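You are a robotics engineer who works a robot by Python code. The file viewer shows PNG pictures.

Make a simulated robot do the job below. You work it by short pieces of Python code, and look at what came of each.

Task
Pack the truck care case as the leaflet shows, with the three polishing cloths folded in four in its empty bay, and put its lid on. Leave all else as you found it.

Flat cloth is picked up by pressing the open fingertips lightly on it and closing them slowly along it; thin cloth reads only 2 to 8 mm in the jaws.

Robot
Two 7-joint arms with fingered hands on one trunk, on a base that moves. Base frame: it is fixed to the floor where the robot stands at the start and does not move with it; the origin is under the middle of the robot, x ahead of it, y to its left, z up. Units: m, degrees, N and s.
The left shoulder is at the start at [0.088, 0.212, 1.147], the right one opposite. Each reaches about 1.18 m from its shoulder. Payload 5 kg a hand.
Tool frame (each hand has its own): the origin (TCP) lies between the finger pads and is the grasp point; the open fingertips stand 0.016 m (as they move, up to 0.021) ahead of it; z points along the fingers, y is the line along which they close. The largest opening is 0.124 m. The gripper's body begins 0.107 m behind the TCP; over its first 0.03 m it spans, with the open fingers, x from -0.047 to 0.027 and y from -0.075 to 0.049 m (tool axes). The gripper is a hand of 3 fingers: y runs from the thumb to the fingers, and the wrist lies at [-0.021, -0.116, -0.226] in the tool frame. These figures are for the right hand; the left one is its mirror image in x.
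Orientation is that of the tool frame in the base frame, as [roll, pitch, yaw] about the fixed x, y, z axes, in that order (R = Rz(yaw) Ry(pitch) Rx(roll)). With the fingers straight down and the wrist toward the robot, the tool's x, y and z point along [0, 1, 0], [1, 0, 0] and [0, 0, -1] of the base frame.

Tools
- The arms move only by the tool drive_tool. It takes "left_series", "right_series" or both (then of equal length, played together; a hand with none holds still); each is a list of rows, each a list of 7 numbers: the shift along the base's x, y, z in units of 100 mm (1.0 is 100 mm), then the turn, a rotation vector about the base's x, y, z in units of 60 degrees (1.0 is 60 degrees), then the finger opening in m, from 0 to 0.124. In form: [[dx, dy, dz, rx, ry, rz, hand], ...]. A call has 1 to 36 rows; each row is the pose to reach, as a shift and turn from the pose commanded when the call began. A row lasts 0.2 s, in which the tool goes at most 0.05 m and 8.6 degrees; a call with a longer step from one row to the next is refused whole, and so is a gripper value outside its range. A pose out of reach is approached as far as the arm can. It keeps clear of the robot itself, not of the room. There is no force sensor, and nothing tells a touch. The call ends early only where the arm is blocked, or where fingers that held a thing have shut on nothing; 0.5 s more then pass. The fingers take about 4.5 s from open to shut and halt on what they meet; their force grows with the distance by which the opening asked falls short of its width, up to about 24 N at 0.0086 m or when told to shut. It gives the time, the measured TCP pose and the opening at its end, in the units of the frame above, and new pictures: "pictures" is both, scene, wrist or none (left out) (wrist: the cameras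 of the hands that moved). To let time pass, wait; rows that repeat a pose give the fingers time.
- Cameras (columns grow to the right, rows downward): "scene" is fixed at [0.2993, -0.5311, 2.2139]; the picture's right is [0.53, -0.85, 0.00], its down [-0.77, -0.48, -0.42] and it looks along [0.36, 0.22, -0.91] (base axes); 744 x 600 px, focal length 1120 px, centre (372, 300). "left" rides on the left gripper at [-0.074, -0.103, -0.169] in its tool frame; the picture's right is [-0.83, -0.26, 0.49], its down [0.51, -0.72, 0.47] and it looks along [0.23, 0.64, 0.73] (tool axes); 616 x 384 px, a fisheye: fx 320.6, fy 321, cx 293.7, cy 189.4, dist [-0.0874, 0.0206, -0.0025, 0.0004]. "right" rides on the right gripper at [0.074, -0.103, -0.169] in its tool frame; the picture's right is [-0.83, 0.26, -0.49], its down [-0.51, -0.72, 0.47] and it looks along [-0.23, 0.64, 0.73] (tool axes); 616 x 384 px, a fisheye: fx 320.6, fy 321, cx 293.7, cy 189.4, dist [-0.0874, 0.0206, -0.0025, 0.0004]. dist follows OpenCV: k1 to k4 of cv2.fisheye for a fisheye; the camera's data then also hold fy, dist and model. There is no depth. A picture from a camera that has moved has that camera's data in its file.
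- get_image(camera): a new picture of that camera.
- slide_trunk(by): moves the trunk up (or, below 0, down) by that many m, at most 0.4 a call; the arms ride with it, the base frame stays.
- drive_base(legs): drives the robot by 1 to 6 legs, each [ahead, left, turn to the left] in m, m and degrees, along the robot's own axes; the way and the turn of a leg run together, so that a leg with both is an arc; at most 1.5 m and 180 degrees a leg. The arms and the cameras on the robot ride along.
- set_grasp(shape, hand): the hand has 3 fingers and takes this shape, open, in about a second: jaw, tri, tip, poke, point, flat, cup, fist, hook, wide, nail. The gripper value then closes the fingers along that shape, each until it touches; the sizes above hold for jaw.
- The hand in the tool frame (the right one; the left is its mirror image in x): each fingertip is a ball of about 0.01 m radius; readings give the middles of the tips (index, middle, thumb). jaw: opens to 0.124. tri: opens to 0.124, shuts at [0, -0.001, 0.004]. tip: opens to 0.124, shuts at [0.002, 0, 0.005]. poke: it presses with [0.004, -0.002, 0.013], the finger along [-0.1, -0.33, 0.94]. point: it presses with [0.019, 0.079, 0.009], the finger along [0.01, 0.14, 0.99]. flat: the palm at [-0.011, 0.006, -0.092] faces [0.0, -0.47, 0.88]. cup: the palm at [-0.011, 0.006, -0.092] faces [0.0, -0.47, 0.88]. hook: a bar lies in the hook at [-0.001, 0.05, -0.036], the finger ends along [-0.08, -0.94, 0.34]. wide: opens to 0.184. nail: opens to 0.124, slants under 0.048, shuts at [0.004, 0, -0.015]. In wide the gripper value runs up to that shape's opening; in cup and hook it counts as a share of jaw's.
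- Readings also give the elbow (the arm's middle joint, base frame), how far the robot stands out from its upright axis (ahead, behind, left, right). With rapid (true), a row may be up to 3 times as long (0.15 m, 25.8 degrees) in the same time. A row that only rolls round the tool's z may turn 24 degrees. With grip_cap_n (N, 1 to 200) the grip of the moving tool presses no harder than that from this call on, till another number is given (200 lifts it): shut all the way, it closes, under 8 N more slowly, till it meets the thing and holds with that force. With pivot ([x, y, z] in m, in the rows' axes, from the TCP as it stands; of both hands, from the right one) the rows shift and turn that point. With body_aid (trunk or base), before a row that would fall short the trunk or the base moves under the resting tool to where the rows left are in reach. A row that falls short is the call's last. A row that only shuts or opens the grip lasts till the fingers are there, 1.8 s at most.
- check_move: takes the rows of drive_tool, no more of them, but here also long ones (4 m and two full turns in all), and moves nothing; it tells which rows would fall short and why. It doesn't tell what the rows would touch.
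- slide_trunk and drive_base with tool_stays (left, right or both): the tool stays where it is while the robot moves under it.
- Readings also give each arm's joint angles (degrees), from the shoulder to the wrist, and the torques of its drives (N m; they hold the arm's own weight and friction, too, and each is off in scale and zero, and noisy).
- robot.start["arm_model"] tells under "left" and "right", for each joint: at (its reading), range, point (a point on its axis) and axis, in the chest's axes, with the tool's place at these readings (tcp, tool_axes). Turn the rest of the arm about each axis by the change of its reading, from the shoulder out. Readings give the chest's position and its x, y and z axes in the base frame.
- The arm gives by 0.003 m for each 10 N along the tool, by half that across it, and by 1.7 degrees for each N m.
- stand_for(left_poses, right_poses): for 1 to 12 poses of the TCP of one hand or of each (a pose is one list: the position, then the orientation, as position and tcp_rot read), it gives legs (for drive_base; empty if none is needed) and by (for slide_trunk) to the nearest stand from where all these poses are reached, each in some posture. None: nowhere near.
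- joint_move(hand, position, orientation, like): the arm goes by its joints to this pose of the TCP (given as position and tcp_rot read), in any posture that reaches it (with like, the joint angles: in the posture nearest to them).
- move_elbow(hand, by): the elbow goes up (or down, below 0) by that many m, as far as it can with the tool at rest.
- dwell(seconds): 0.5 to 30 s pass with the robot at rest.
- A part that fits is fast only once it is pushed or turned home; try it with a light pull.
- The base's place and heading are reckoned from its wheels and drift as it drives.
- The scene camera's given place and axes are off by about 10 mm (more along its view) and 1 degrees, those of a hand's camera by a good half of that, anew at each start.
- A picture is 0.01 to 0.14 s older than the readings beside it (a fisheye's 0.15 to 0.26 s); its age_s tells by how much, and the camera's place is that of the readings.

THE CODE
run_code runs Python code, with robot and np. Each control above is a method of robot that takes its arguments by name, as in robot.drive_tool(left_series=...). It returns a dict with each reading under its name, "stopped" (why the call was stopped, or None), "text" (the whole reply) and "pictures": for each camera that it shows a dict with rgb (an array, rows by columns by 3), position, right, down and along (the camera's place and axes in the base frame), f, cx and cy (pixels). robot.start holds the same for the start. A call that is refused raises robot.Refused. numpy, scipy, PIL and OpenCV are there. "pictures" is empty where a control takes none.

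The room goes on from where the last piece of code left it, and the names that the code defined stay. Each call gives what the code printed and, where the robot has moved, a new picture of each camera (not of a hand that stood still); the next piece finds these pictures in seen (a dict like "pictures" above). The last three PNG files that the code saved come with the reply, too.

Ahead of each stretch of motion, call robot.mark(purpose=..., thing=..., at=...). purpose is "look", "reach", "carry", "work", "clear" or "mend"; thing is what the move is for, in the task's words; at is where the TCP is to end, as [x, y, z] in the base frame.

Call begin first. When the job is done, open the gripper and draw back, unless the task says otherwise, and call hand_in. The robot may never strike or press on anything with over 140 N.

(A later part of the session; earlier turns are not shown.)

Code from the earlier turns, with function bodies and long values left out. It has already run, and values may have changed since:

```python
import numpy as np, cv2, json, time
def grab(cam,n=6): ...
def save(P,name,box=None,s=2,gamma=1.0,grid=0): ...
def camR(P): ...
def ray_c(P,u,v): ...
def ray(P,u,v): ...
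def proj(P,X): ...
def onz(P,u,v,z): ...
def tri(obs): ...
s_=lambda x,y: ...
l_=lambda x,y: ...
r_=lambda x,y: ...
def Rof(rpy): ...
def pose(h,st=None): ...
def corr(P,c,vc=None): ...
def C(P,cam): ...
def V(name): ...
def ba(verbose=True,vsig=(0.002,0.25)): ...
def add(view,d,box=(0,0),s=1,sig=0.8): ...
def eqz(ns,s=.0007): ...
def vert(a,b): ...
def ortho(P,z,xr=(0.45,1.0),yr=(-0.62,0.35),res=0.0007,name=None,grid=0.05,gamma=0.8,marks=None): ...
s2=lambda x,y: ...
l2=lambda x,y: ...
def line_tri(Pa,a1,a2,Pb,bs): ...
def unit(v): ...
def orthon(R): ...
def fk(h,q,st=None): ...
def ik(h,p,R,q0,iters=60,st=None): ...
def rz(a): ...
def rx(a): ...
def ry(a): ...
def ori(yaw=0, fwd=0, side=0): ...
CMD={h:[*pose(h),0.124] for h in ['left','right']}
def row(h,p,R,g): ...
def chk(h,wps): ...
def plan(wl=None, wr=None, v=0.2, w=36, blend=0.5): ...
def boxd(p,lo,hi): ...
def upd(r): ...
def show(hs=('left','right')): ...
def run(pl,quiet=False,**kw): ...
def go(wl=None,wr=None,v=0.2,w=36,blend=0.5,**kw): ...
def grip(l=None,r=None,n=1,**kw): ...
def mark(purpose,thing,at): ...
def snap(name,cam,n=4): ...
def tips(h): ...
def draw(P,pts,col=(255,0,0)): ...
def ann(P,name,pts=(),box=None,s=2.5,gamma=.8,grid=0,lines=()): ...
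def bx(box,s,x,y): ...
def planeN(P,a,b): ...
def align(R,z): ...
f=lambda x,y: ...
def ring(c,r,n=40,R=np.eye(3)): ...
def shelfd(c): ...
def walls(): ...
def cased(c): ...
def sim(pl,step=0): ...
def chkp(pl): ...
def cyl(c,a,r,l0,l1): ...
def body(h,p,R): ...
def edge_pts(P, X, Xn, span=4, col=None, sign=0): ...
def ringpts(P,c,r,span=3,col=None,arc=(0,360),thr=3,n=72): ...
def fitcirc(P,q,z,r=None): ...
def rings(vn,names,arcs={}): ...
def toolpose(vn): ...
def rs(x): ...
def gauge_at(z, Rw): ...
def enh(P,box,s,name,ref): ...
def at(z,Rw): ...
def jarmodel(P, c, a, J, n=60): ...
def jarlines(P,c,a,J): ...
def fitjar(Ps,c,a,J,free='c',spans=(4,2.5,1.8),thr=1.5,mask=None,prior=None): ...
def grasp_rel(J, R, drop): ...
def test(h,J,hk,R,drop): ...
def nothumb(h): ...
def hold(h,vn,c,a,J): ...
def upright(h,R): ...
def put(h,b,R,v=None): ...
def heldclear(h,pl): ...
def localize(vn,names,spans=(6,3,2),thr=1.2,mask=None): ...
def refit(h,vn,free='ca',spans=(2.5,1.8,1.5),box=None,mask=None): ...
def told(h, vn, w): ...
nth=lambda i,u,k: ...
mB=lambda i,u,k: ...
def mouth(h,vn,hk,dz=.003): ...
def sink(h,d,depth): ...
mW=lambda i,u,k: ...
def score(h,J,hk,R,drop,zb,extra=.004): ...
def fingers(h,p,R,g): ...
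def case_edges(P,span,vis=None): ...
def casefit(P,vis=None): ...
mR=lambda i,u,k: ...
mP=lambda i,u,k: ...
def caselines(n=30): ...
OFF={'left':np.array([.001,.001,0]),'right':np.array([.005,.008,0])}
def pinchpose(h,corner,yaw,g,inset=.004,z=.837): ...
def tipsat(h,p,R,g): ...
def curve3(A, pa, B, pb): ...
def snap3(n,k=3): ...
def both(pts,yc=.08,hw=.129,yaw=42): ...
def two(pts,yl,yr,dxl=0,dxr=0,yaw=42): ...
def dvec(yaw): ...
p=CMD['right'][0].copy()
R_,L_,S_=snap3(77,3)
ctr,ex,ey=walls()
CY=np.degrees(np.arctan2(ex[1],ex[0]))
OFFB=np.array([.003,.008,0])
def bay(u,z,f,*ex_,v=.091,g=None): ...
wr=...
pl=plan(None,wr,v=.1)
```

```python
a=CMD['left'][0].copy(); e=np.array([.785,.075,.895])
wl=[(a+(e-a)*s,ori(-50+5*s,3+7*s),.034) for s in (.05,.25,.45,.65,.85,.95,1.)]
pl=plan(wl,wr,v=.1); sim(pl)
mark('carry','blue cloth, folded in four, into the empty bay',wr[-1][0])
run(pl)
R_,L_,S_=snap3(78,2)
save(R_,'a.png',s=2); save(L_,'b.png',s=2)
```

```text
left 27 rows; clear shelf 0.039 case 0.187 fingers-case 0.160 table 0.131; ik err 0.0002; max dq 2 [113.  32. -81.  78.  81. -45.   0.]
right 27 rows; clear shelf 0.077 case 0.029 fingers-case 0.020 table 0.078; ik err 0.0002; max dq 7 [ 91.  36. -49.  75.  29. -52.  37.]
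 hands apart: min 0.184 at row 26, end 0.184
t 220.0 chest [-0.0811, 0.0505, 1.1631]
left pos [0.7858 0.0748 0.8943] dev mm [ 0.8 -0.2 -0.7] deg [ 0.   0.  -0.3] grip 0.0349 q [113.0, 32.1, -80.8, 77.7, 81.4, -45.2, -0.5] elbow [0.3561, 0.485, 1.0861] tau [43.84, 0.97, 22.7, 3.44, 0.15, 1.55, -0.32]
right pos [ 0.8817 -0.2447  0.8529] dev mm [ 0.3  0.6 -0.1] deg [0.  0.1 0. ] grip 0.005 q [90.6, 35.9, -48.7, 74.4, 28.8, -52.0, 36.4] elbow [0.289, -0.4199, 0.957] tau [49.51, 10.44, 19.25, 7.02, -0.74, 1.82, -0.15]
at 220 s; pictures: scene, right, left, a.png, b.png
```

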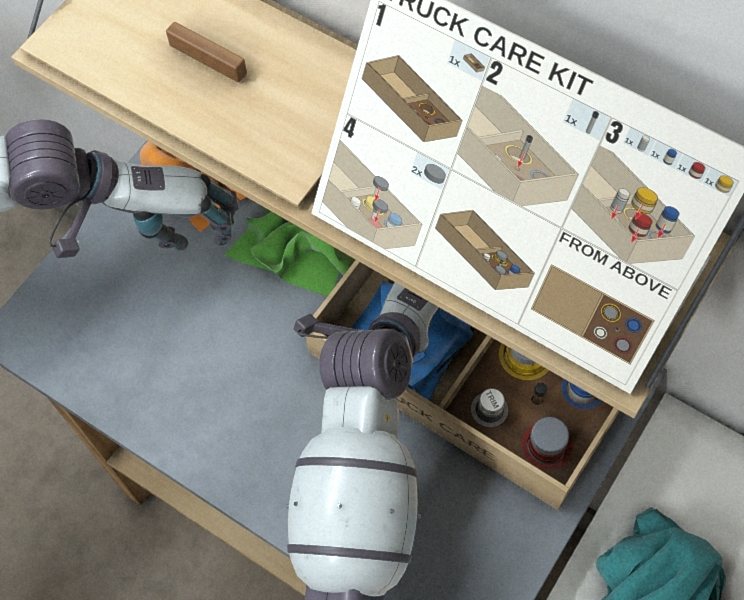

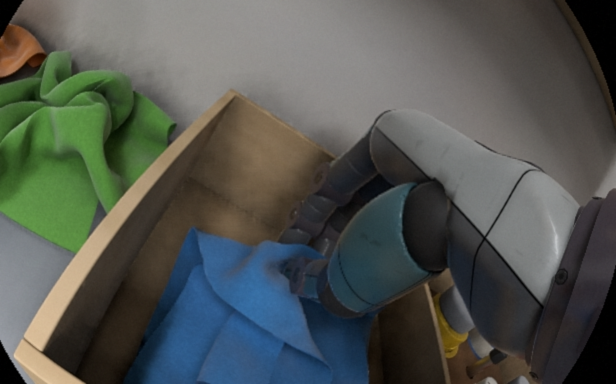

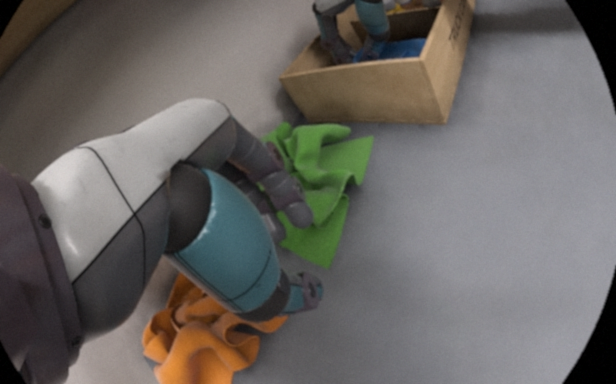

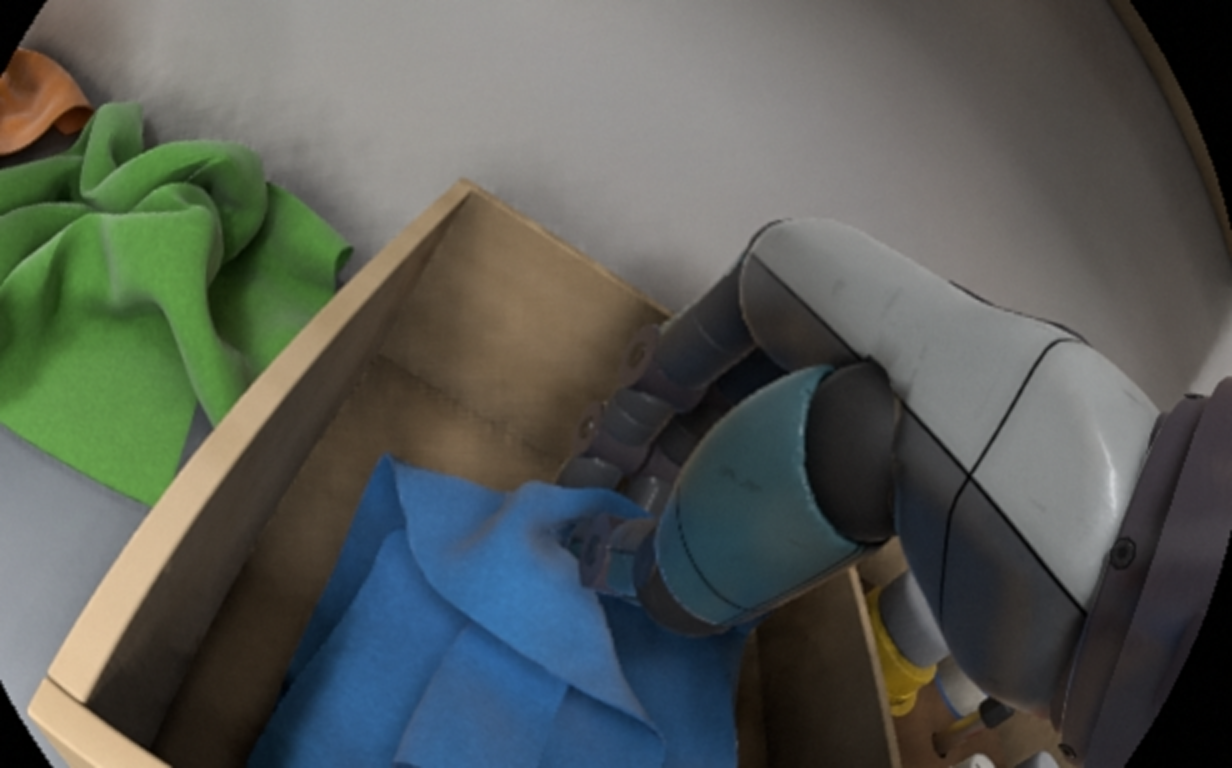

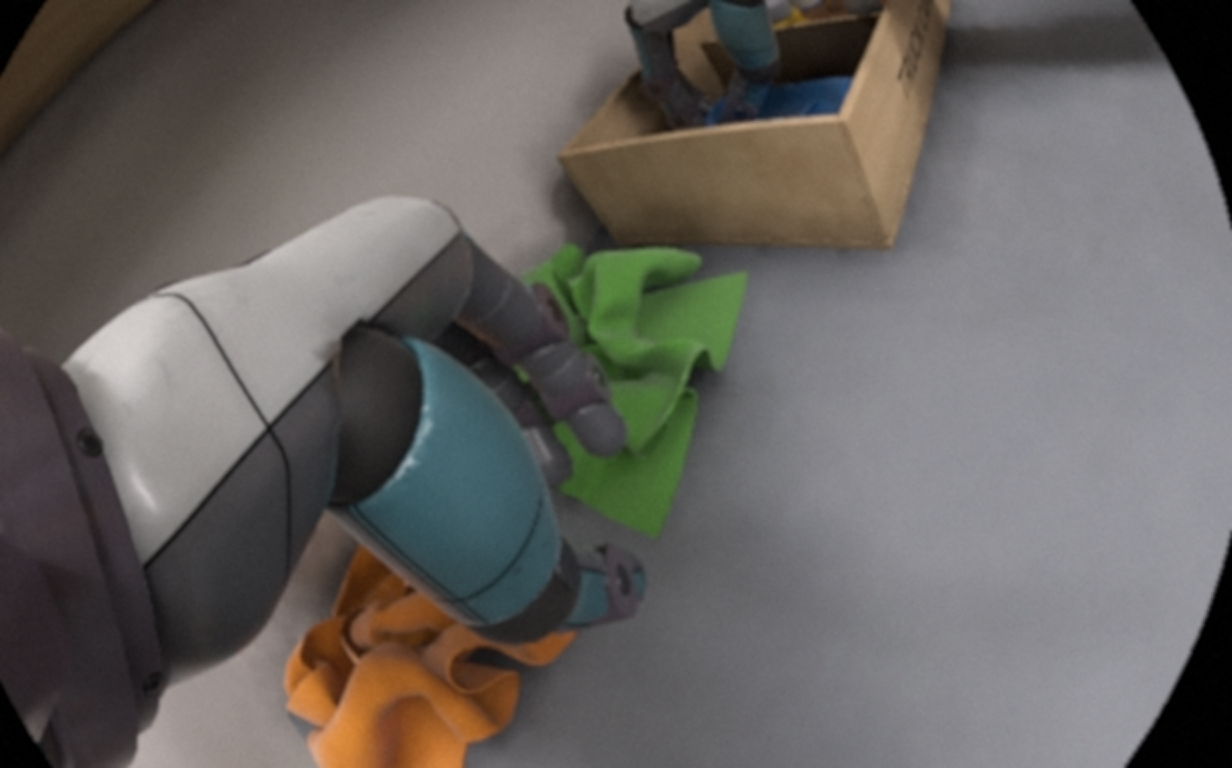

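```python
kb=dict(xr=(0.72,0.96),yr=(-0.36,-0.11),res=0.00025)
ortho(R_,0.838,name='a.png',grid=.025,**kb); ortho(S_,0.838,name='b.png',grid=.025,**kb); save(R_,'c.png',box=(100,200,400,384),s=4.5,gamma=.7)
```

```text
at 220 s; pictures: a.png, b.png, c.png
```

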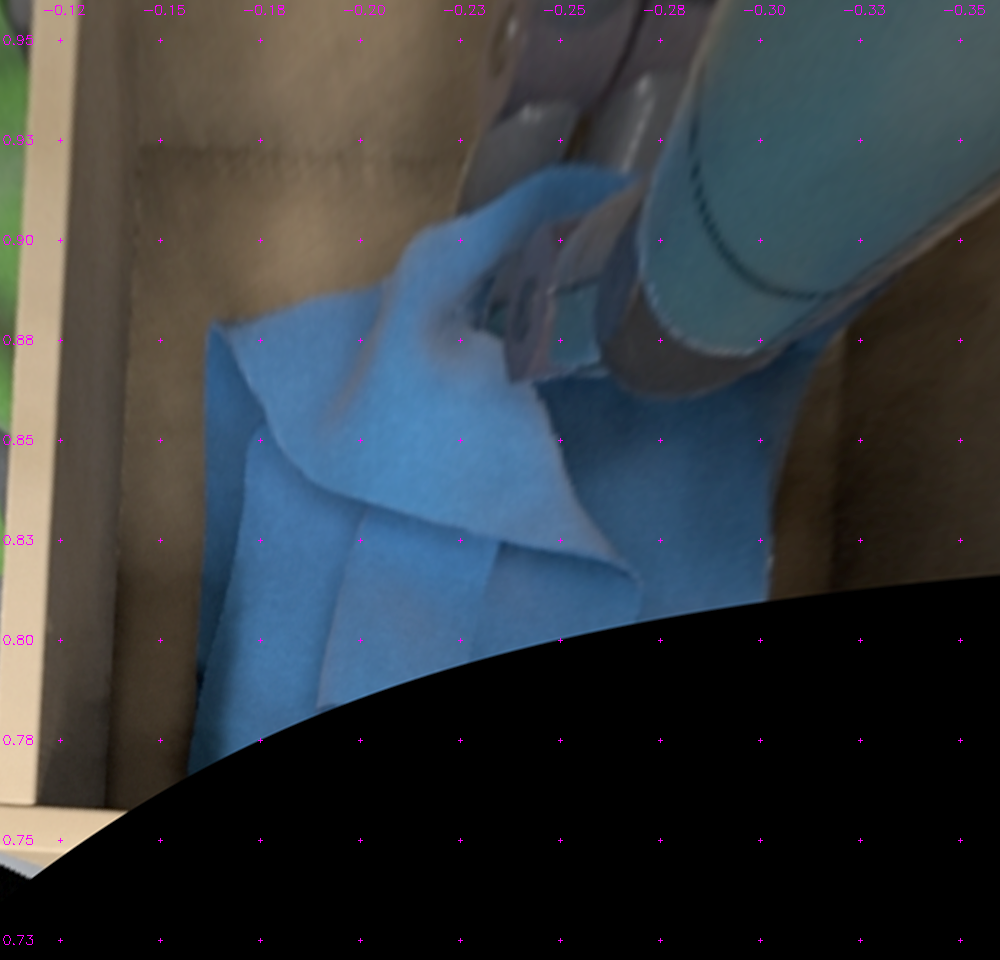

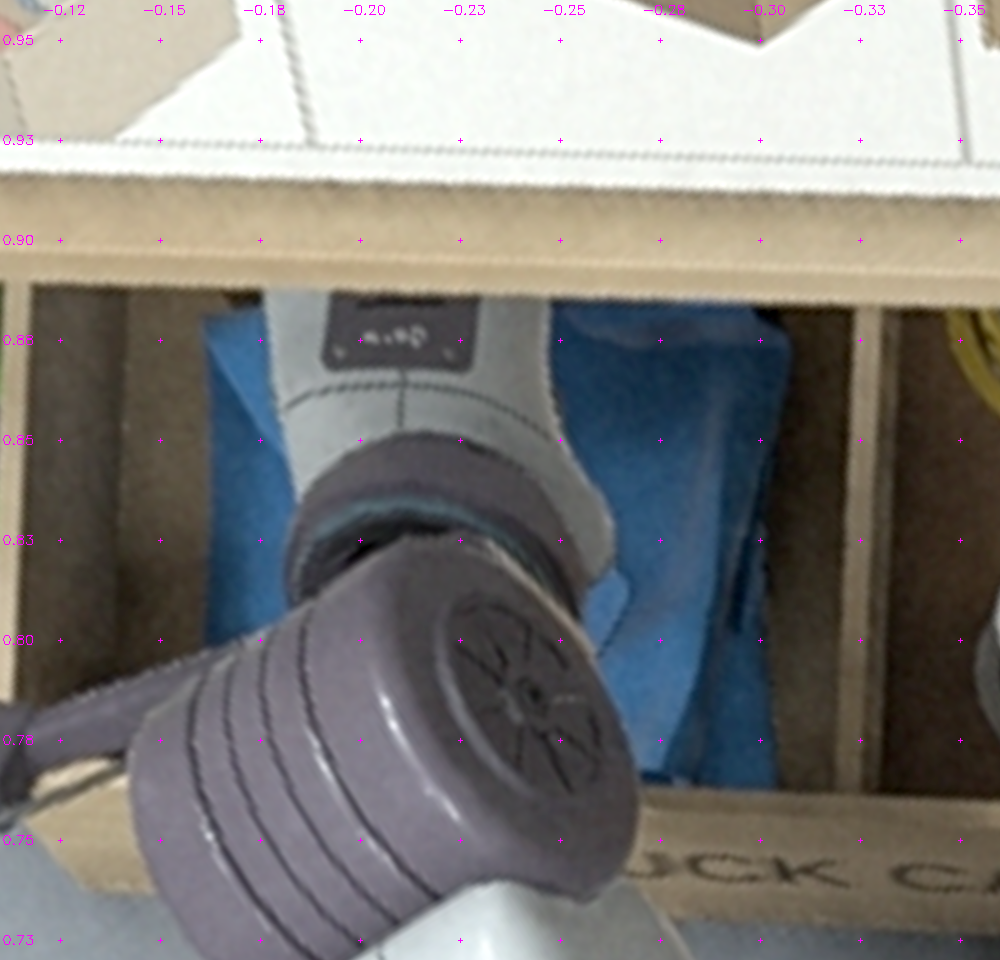

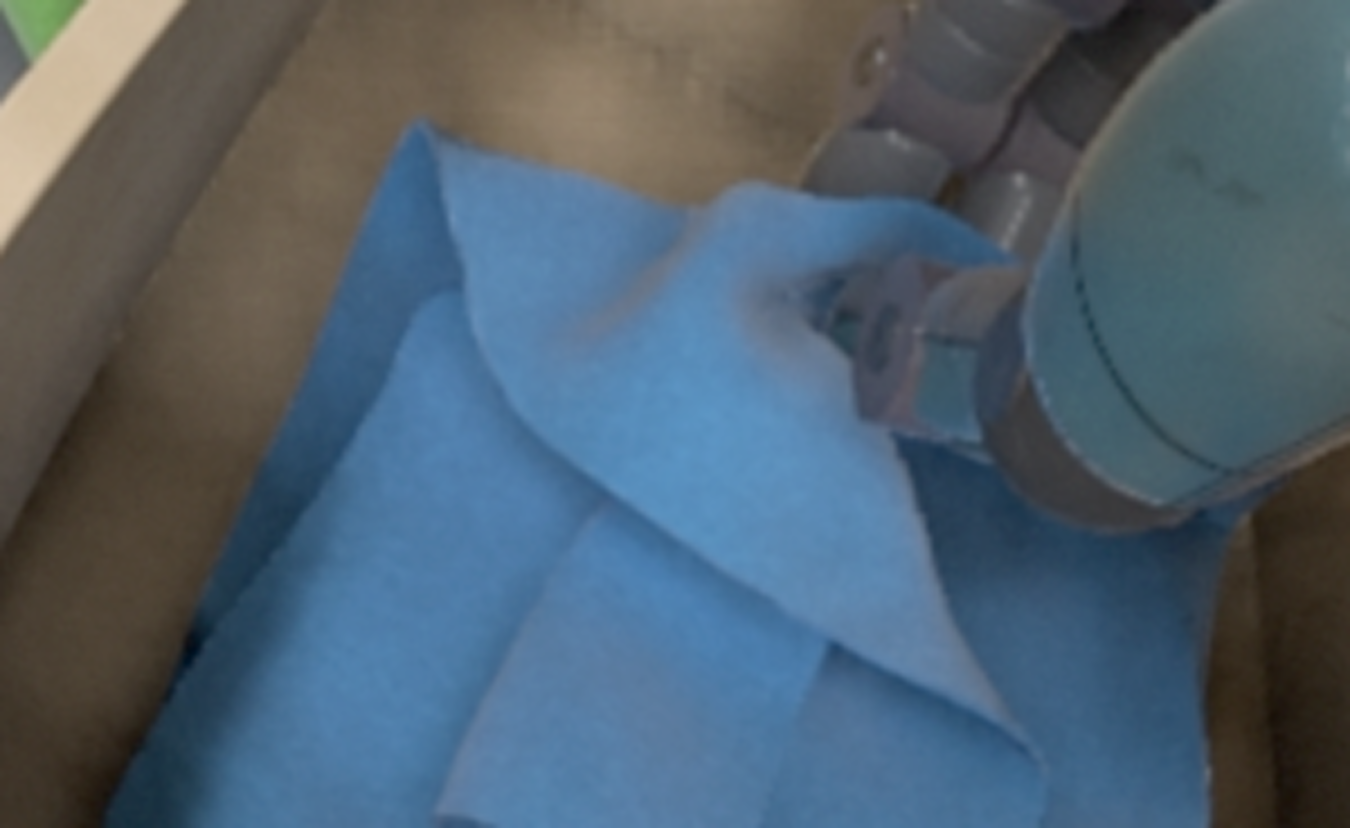

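```python
wr=[bay(.04,.89,22,.08),bay(.005,.975,32),bay(-.06,1.035,38),bay(-.15,1.035,22),([.625,-.15,1.0],ori(15,12),None)]
a=CMD['left'][0].copy(); e=np.array([.60,.045,1.0])
wl=[(a+(e-a)*np.array([s,s*.5 if s<1 else 1,s]),ori(-45+10*s,10+5*s),.04) for s in (.1,.35,.6,.8,1.)]
pl=plan(wl,wr,v=.13); sim(pl)
mark('mend','pleated blue cloth',wr[-1][0])
run(pl)
R_,L_,S_=snap3(79,1)
save(R_,'a.png',s=2); save(L_,'b.png',s=2)
```

```text
left 20 rows; clear shelf 0.039 case 0.187 fingers-case 0.157 table 0.132; ik err 0.0002; max dq 3 [117.  44. -79. 116.  55. -58.  45.]
right 20 rows; clear shelf 0.023 case 0.043 fingers-case 0.020 table 0.081; ik err 0.0002; max dq 5 [ 91.  51. -43. 117.  50. -77.  36.]
 hands apart: min 0.122 at row 19, end 0.122
t 224.5 chest [-0.0809, 0.0504, 1.1627]
left pos [0.6007 0.045  0.9996] dev mm [ 0.7  0.  -0.4] deg [ 0.2 -0.  -0.2] grip 0.0395 q [117.8, 43.6, -79.3, 116.2, 55.5, -57.8, 45.0] elbow [0.307, 0.5661, 1.126] tau [34.76, 0.47, 23.82, -1.59, -0.83, 1.18, -0.35]
right pos [ 0.6254 -0.1497  0.9992] dev mm [ 0.4  0.3 -0.8] deg [0.  0.  0.1] grip 0.0043 q [90.9, 51.1, -43.6, 116.7, 50.5, -77.0, 36.3] elbow [0.2201, -0.5192, 1.0038] tau [38.57, 11.55, 20.84, 2.23, -0.78, 1.6, -0.05]
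at 225 s; pictures: scene, right, left, a.png, b.png
```

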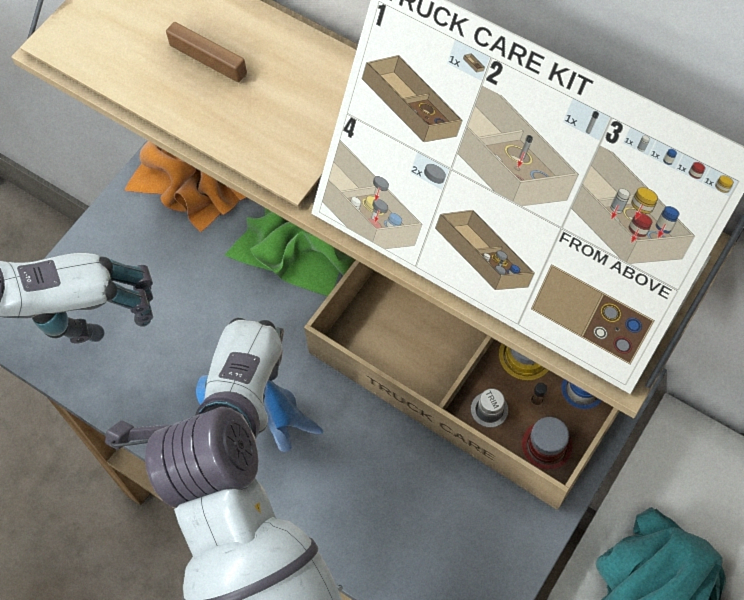

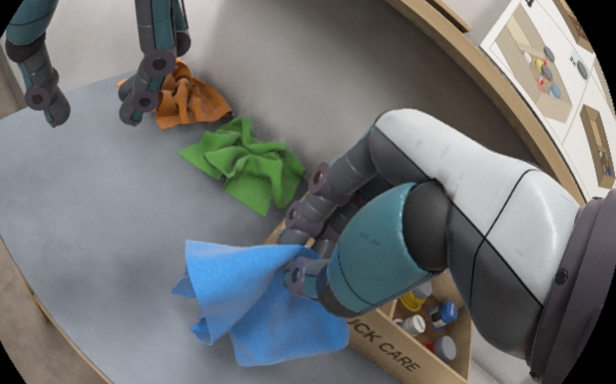

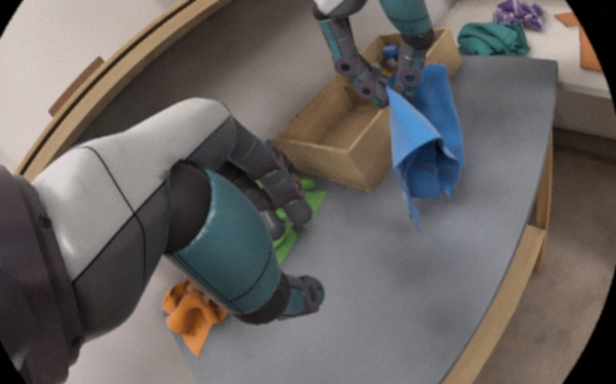

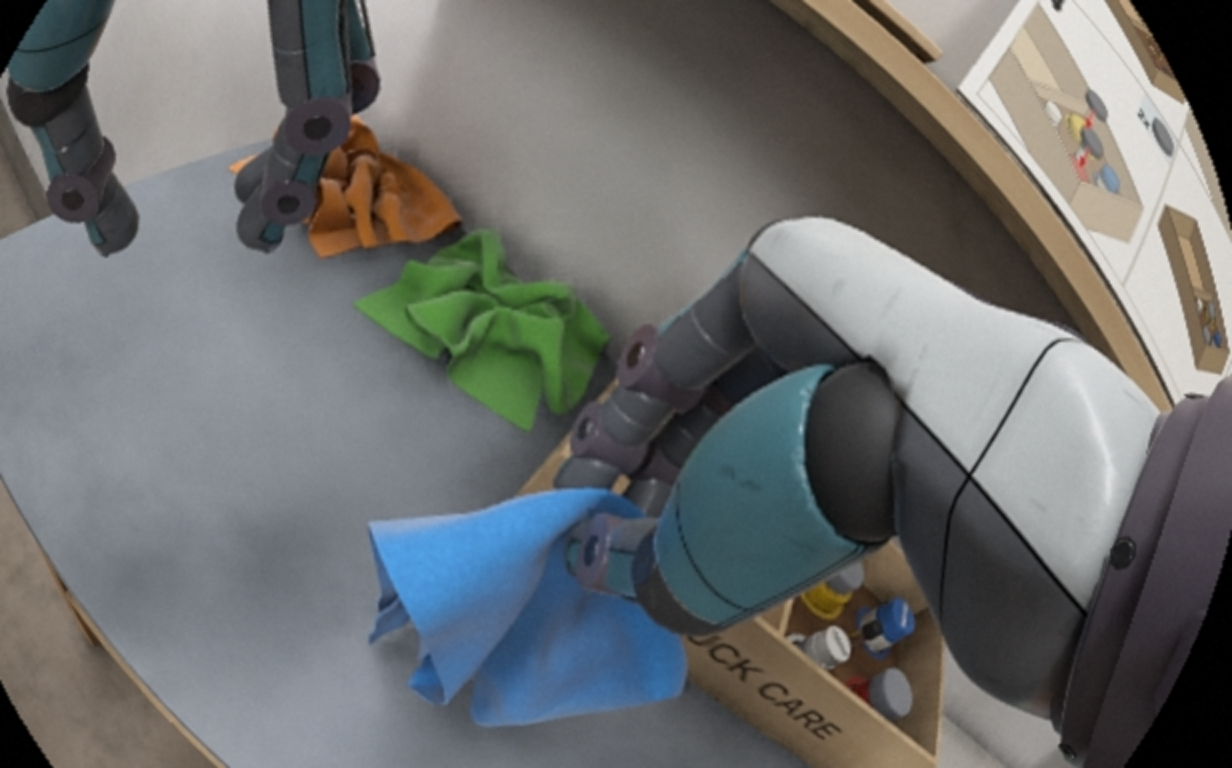

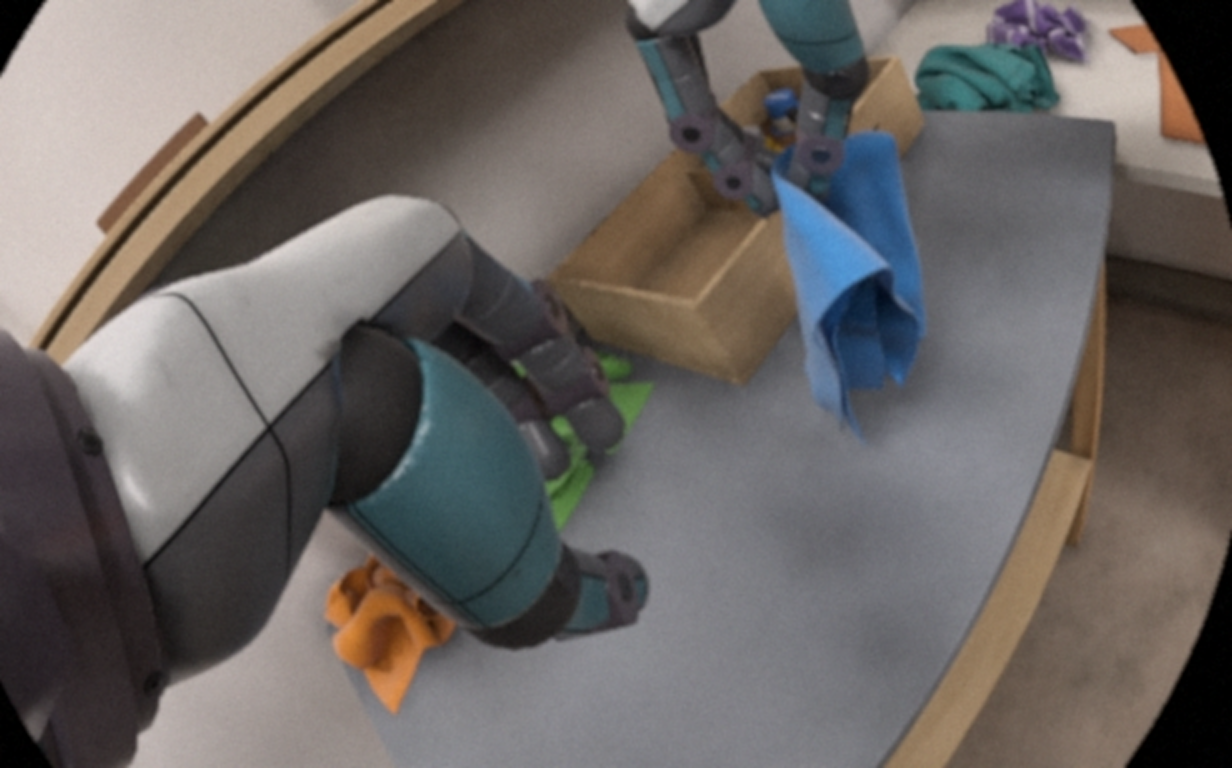

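```python
R_,L_,S_=snap3(80,3)
save(R_,'a.png',box=(160,220,370,384),s=5.5,grid=10); save(L_,'b.png',box=(360,50,490,240),s=6,grid=10); save(S_,'c.png',box=(180,350,340,470),s=7,grid=10)
print(R_['position'],L_['position'],tips('right')+OFF['right'])
```

```text
[ 0.4755 -0.1002  1.145 ] [0.4399 0.072  1.1433] [[ 0.6332 -0.1274  0.9973]
 [ 0.6394 -0.1507  0.997 ]
 [ 0.6168 -0.1446  0.9947]]
at 227 s; pictures: a.png, b.png, c.png
```

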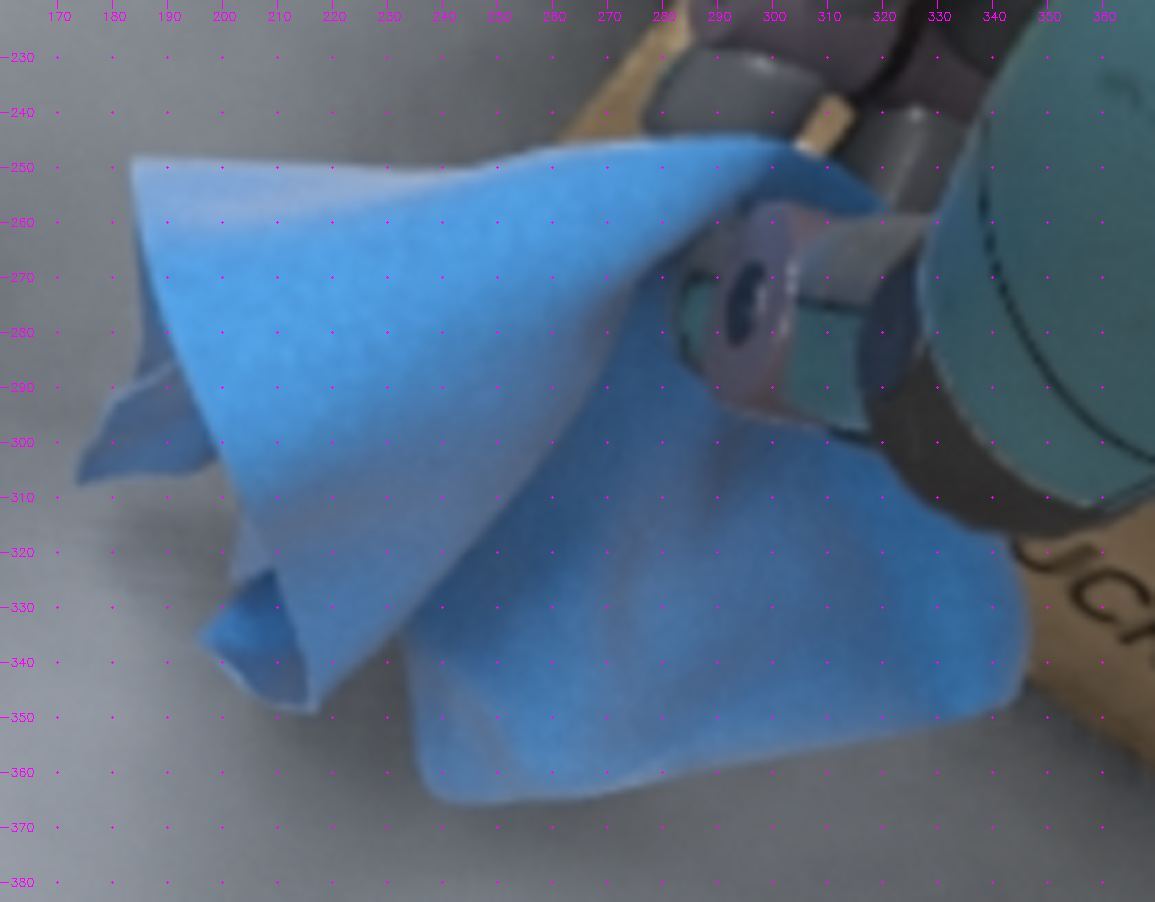

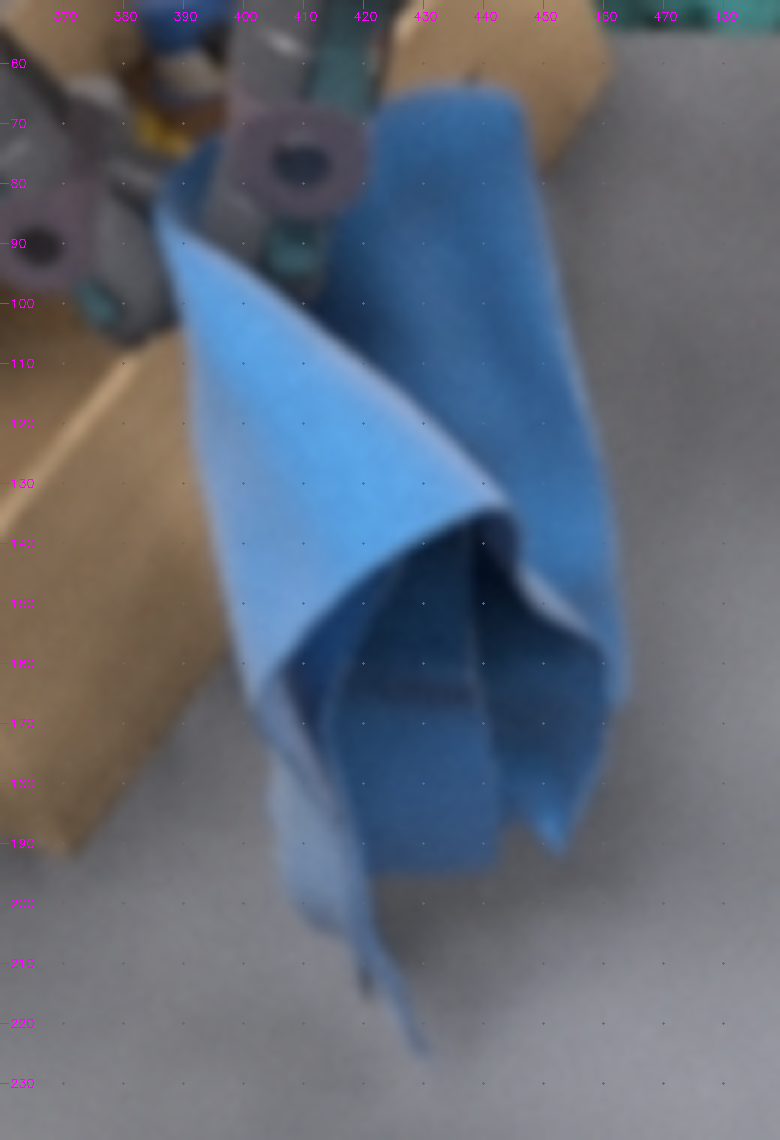

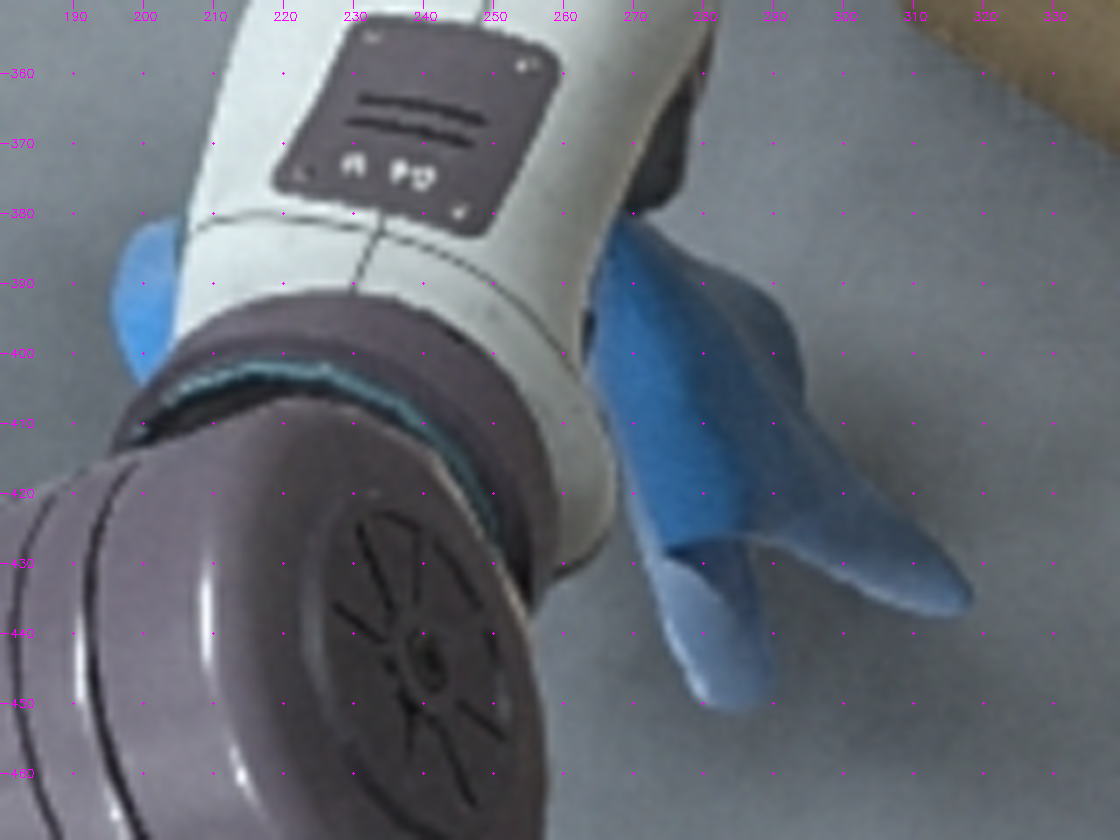

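```python
pa=[(184,248),(190,280),(200,302),(209,323),(217,349),(197,336),(174,308),(202,326),(237,364)]
pb=[(430,226),(420,205),(412,180),(402,165),(412,151),(425,141),(441,133),(446,145),(460,159),(461,172),(453,192)]
for u,x in zip(pa,curve3(R_,pa,L_,pb)): print(u,x)
print(tri([(R_,174,308),(L_,430,226)]),tri([(R_,197,336),(L_,453,192)]),tri([(R_,202,326),(L_,442,195)]),tri([(R_,217,349),(L_,460,159)]),tri([(R_,184,248),(L_,402,165)]),tri([(R_,346,335),(L_,446,65),(S_,275,429)]),tri([(R_,237,364),(L_,464,165),(S_,283,451)]),sep='\n')
```

```text
(184, 248) [array([ 0.6  , -0.075,  0.957]), array([ 0.592, -0.077,  0.97 ])]
(190, 280) [array([ 0.616, -0.091,  0.9  ]), array([ 0.57 , -0.094,  0.981])]
(200, 302) [array([ 0.641, -0.112,  0.833]), array([ 0.569, -0.107,  0.969])]
(209, 323) [array([ 0.674, -0.143,  0.738]), array([ 0.576, -0.122,  0.939])]
(217, 349) []
(197, 336) [array([ 0.571, -0.123,  0.916]), array([ 0.583, -0.126,  0.887])]
(174, 308) [array([ 0.557, -0.097,  0.963])]
(202, 326) [array([ 0.571, -0.119,  0.937])]
(237, 364) []
(array([ 0.6174, -0.094 ,  0.8308]), [array([ 0.9, -1.8]), array([1.7, 0.5])])
(array([ 0.5941, -0.128 ,  0.8629]), [array([ 0.4, -0.9]), array([0.8, 0.2])])
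(array([ 0.6113, -0.127 ,  0.8532]), [array([ 0.6, -1.2]), array([1.1, 0.3])])
(array([ 0.5798, -0.143 ,  0.9042]), [array([ 1.1, -2.3]), array([1.9, 0.5])])
(array([ 0.5997, -0.075 ,  0.9604]), [array([ 0.8, -1.4]), array([1.2, 0.5])])
(array([ 0.5918, -0.1942,  0.9939]), [array([-4.9,  9. ]), array([-1.4, -2.1]), array([ 0.7, -4.4])])
(array([ 0.6019, -0.1808,  0.85  ]), [array([ 2.8, -0.4]), array([1.4, 1.5]), array([-0.8, -0.7])])
at 227 s; pictures: none, as the robot has not moved
```

```python
pr=np.array([.635,-.07,1.12]); Rr=ori(-3,12)
c0=np.array([.6174,-.094,.8308]); c1=pr+OFF['right']+rz(-18)@(c0-CMD['right'][0]-OFF['right'])
Rl=ori(25,0,-72); pl_=c1+[0,0,.018]-Rl[:,2]*.06
print(c1,pl_,Rl.round(2))
wl=[([.595,.10,1.0],ori(-10,8,-30),.045),(pl_,Rl,.045)]
wr=[([.628,-.125,1.07],ori(8,12),None),(pr,Rr,None)]
pl=plan(wl,wr,v=.12,w=40); sim(pl,3)
```

```text
[ 0.6428 -0.014   0.9508] [0.6187 0.0378 0.9873] [[-0.13  0.91  0.4 ]
 [ 0.28  0.42 -0.86]
 [-0.95  0.   -0.31]]
left 0 [0.6   0.047 1.   ] [117.  44. -79. 116.  56. -58.  46.] elbow [0.3  0.57 1.12] wrist [0.474 0.164 1.187] shelf 0.142 case 0.264 fing 0.208
left 3 [0.597 0.078 1.   ] [113.  49. -75. 117.  60. -54.  58.] elbow [0.27 0.6  1.1 ] wrist [0.479 0.216 1.178] shelf 0.140 case 0.291 fing 0.232
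left 6 [0.599 0.09  0.998] [106.  53. -70. 118.  57. -49.  78.] elbow [0.24 0.62 1.07] wrist [0.471 0.252 1.146] shelf 0.145 case 0.310 fing 0.244
left 9 [0.609 0.063 0.992] [ 93.  51. -63. 122.  34. -46. 108.] elbow [0.23 0.61 1.  ] wrist [0.444 0.231 1.088] shelf 0.157 case 0.295 fing 0.224
left 12 [0.618 0.04  0.988] [ 81.  44. -55. 123.  14. -50. 129.] elbow [0.22 0.57 0.92] wrist [0.422 0.193 1.04 ] shelf 0.173 case 0.276 fing 0.206
left 13 [0.619 0.038 0.987] [ 80.  43. -55. 123.  12. -51. 131.] elbow [0.22 0.57 0.91] wrist [0.42  0.189 1.037] shelf 0.174 case 0.274 fing 0.204
left 14 rows; clear shelf 0.140 case 0.264 fingers-case 0.204 table 0.159; ik err 0.0001; max dq 10 [ 80.  43. -55. 123.  12. -51. 131.]
right 0 [ 0.625 -0.149  1.003] [ 91.  51. -44. 117.  50. -78.  37.] elbow [ 0.22 -0.52  1.01] wrist [ 0.476 -0.21   1.2  ] shelf 0.114 case 0.188 fing 0.132
right 3 [ 0.627 -0.135  1.042] [ 96.  48. -44. 117.  49. -84.  41.] elbow [ 0.25 -0.5   1.02] wrist [ 0.473 -0.186  1.238] shelf 0.092 case 0.221 fing 0.160
right 6 [ 0.629 -0.116  1.078] [100.  44. -45. 116.  47. -91.  46.] elbow [ 0.28 -0.48  1.04] wrist [ 0.472 -0.155  1.275] shelf 0.080 case 0.254 fing 0.189
right 9 [ 0.632 -0.092  1.1  ] [104.  40. -47. 115.  44. -97.  51.] elbow [ 0.31 -0.45  1.05] wrist [ 0.473 -0.117  1.296] shelf 0.077 case 0.275 fing 0.209
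right 12 [ 0.635 -0.072  1.119] [ 107.   36.  -48.  113.   42. -102.   55.] elbow [ 0.33 -0.42  1.06] wrist [ 0.474 -0.086  1.315] shelf 0.076 case 0.294 fing 0.227
right 13 [ 0.635 -0.07   1.12 ] [ 107.   36.  -48.  113.   42. -103.   55.] elbow [ 0.33 -0.42  1.07] wrist [ 0.474 -0.083  1.316] shelf 0.076 case 0.295 fing 0.229
right 14 rows; clear shelf 0.076 case 0.188 fingers-case 0.132 table 0.226; ik err 0.0001; max dq 3 [ 107.   36.  -48.  113.   42. -103.   55.]
 hands apart: min 0.124 at row 0, end 0.138
at 227 s; pictures: none, as the robot has not moved
```

```python
mark('mend','hanging corner of the blue cloth',pl_)
run(pl)
R_,L_,S_=snap3(81,1)
R_,L_,S_=snap3(81,2)
ann(R_,'a.png',box=(60,120,380,384),s=3.6,grid=20,pts=[c1]); ann(L_,'b.png',box=(150,20,520,384),s=3,grid=20,pts=[c1])
```

```text
t 229.9 chest [-0.0809, 0.0504, 1.1634]
left pos [0.6199 0.0382 0.9874] dev mm [1.2 0.4 0.1] deg [ 0.  -0.1 -0.1] grip 0.044 q [79.2, 42.7, -54.0, 122.9, 12.4, -50.7, 130.0] elbow [0.2209, 0.565, 0.9121] tau [31.02, 10.53, 21.21, 6.21, -1.09, 1.35, -0.14]
right pos [ 0.6358 -0.0696  1.1193] dev mm [ 0.8  0.4 -0.7] deg [0.3 0.1 0.1] grip 0.0043 q [106.9, 35.6, -48.0, 112.9, 41.7, -102.3, 54.6] elbow [0.3301, -0.419, 1.0649] tau [43.98, 4.13, 19.31, 0.37, -1.18, 1.34, -0.28]
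at 230 s; pictures: scene, right, left, a.png, b.png
```

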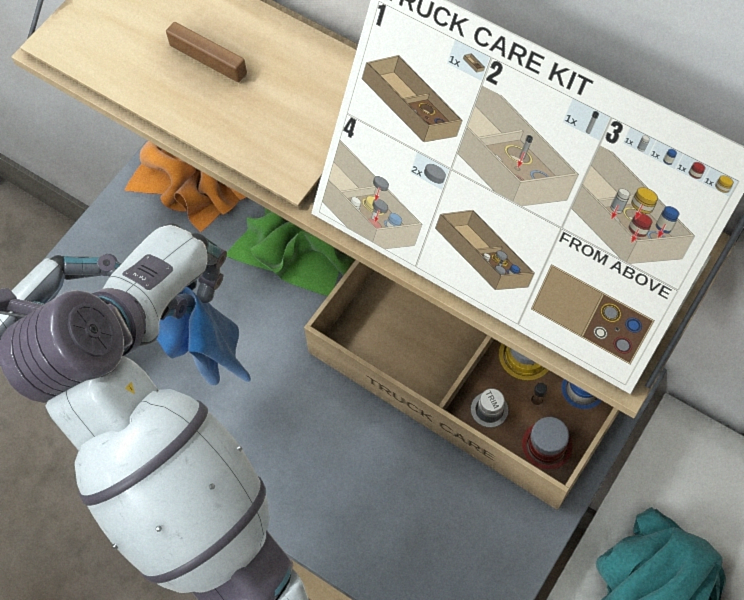

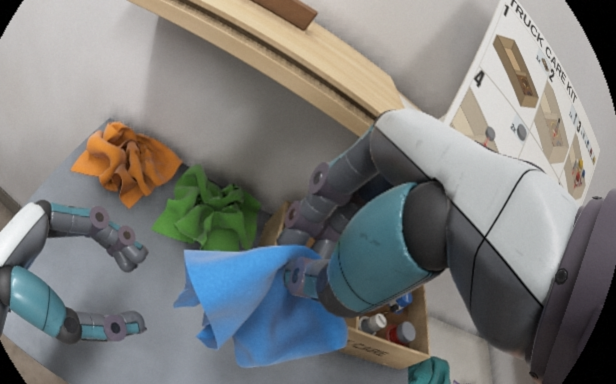

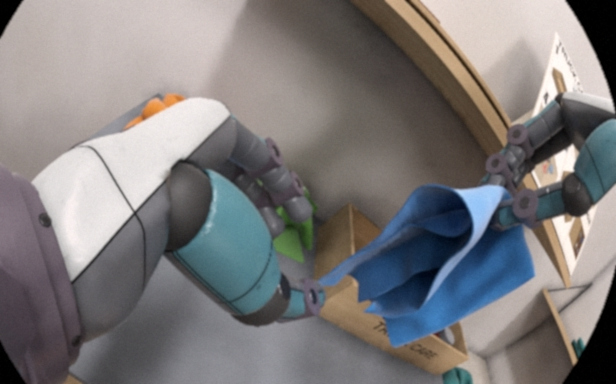

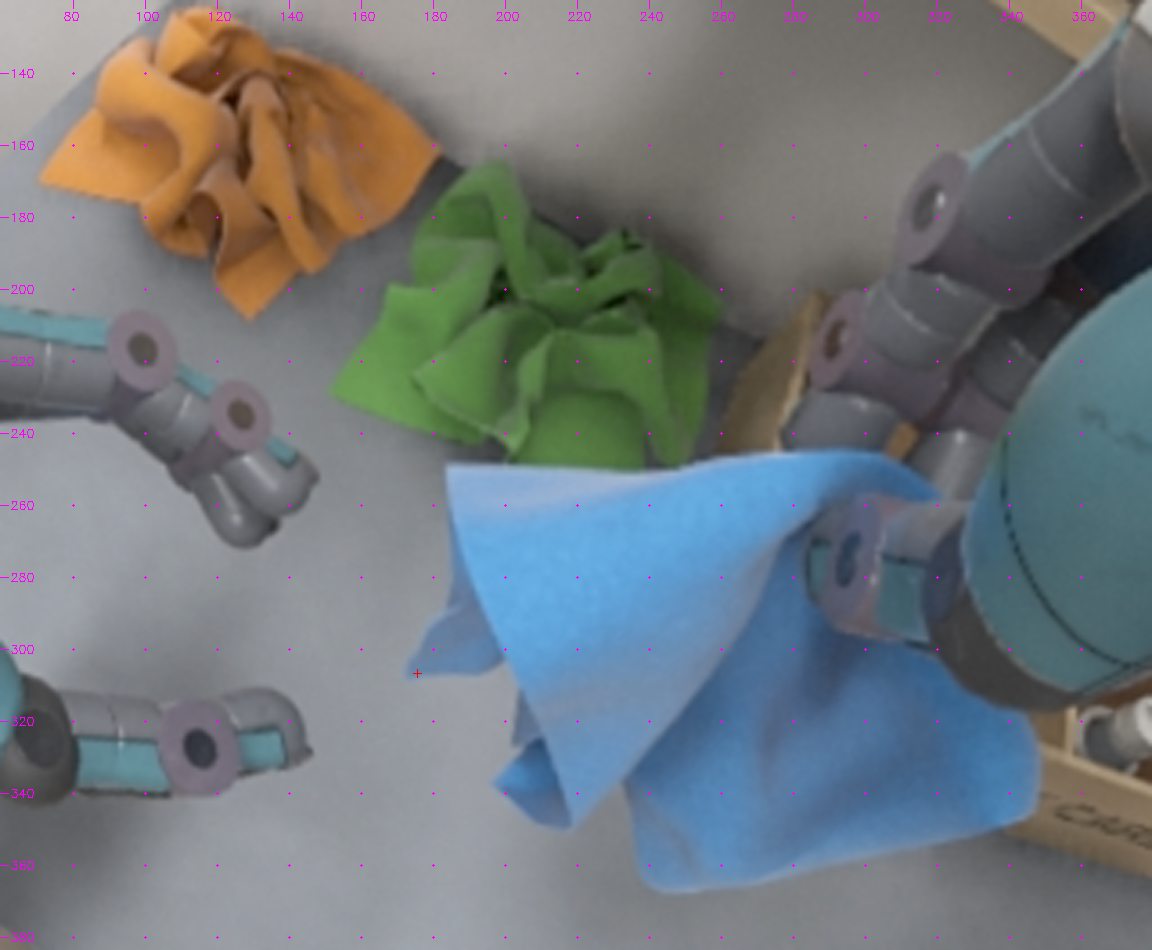

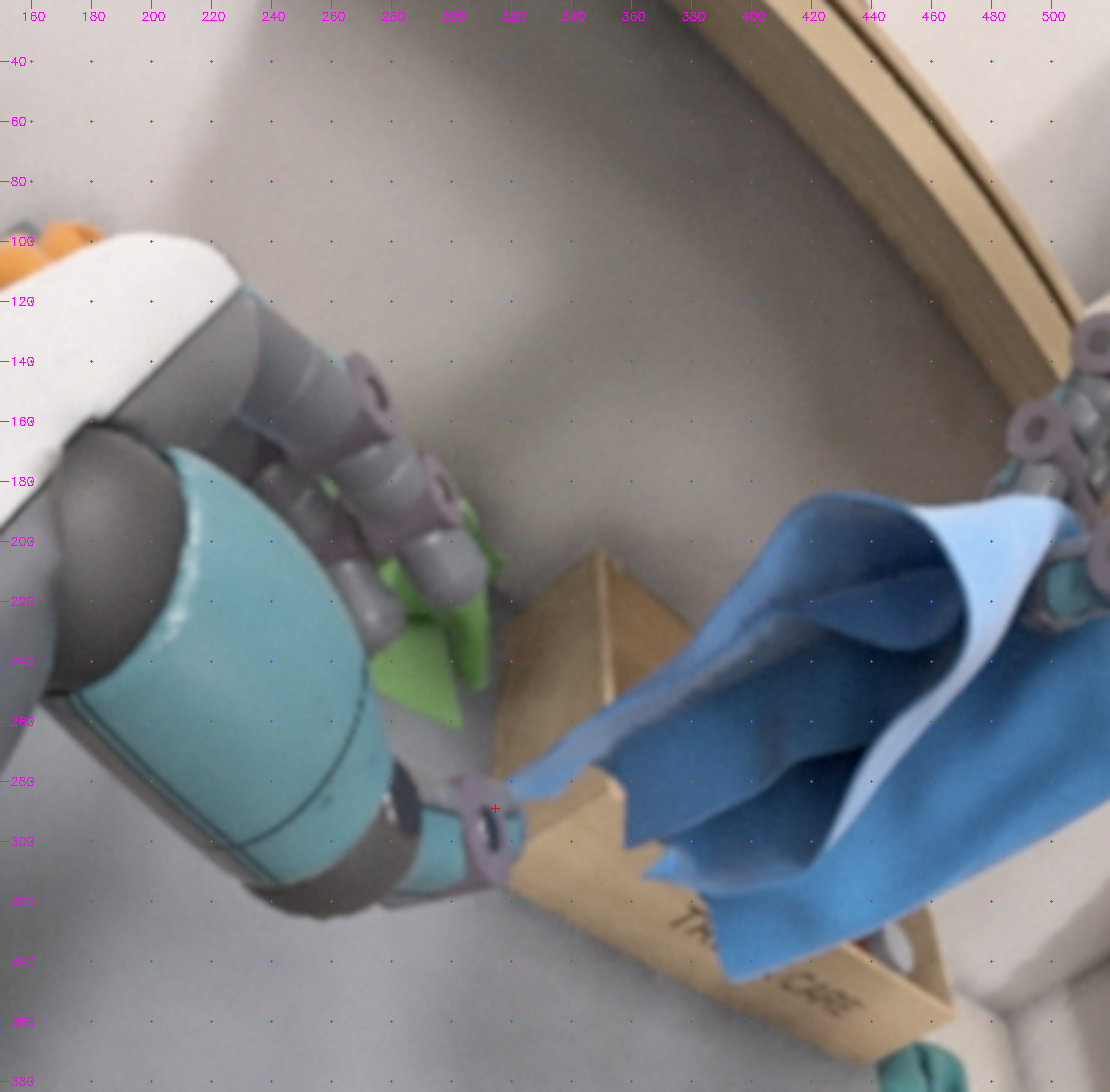

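```python
R_,L_,S_=snap3(82,3)
save(R_,'a.png',box=(160,270,230,355),s=12,grid=5); save(L_,'b.png',box=(300,230,400,325),s=11,grid=5)
print(tri([(R_,172,308),(L_,318,284)]))
print(curve3(R_,[(176,299),(181,291),(187,287)],L_,[(318,283),(335,270),(350,259),(375,245),(395,230),(412,224)]))
print(curve3(R_,[(180,307),(190,307),(198,304)],L_,[(318,285),(330,286),(345,275),(352,275),(358,283),(358,302)]))
print(tips('left')+OFF['left'])
```

```text
(array([ 0.6365, -0.0087,  0.9614]), [array([-0.6, -1.7]), array([0.7, 2. ])])
[[array([ 0.643, -0.01 ,  0.971])], [array([ 0.642, -0.009,  0.993])], [array([ 0.645, -0.012,  1.002])]]
[[array([ 0.638, -0.017,  0.966]), array([ 0.638, -0.017,  0.967]), array([ 0.625, -0.013,  0.996])], [array([ 0.632, -0.023,  0.99 ])], [array([ 0.642, -0.03 ,  0.983])]]
[[0.6535 0.0458 0.9977]
 [0.6505 0.0517 0.9749]
 [0.5921 0.0222 0.9863]]
at 230 s; pictures: a.png, b.png
```

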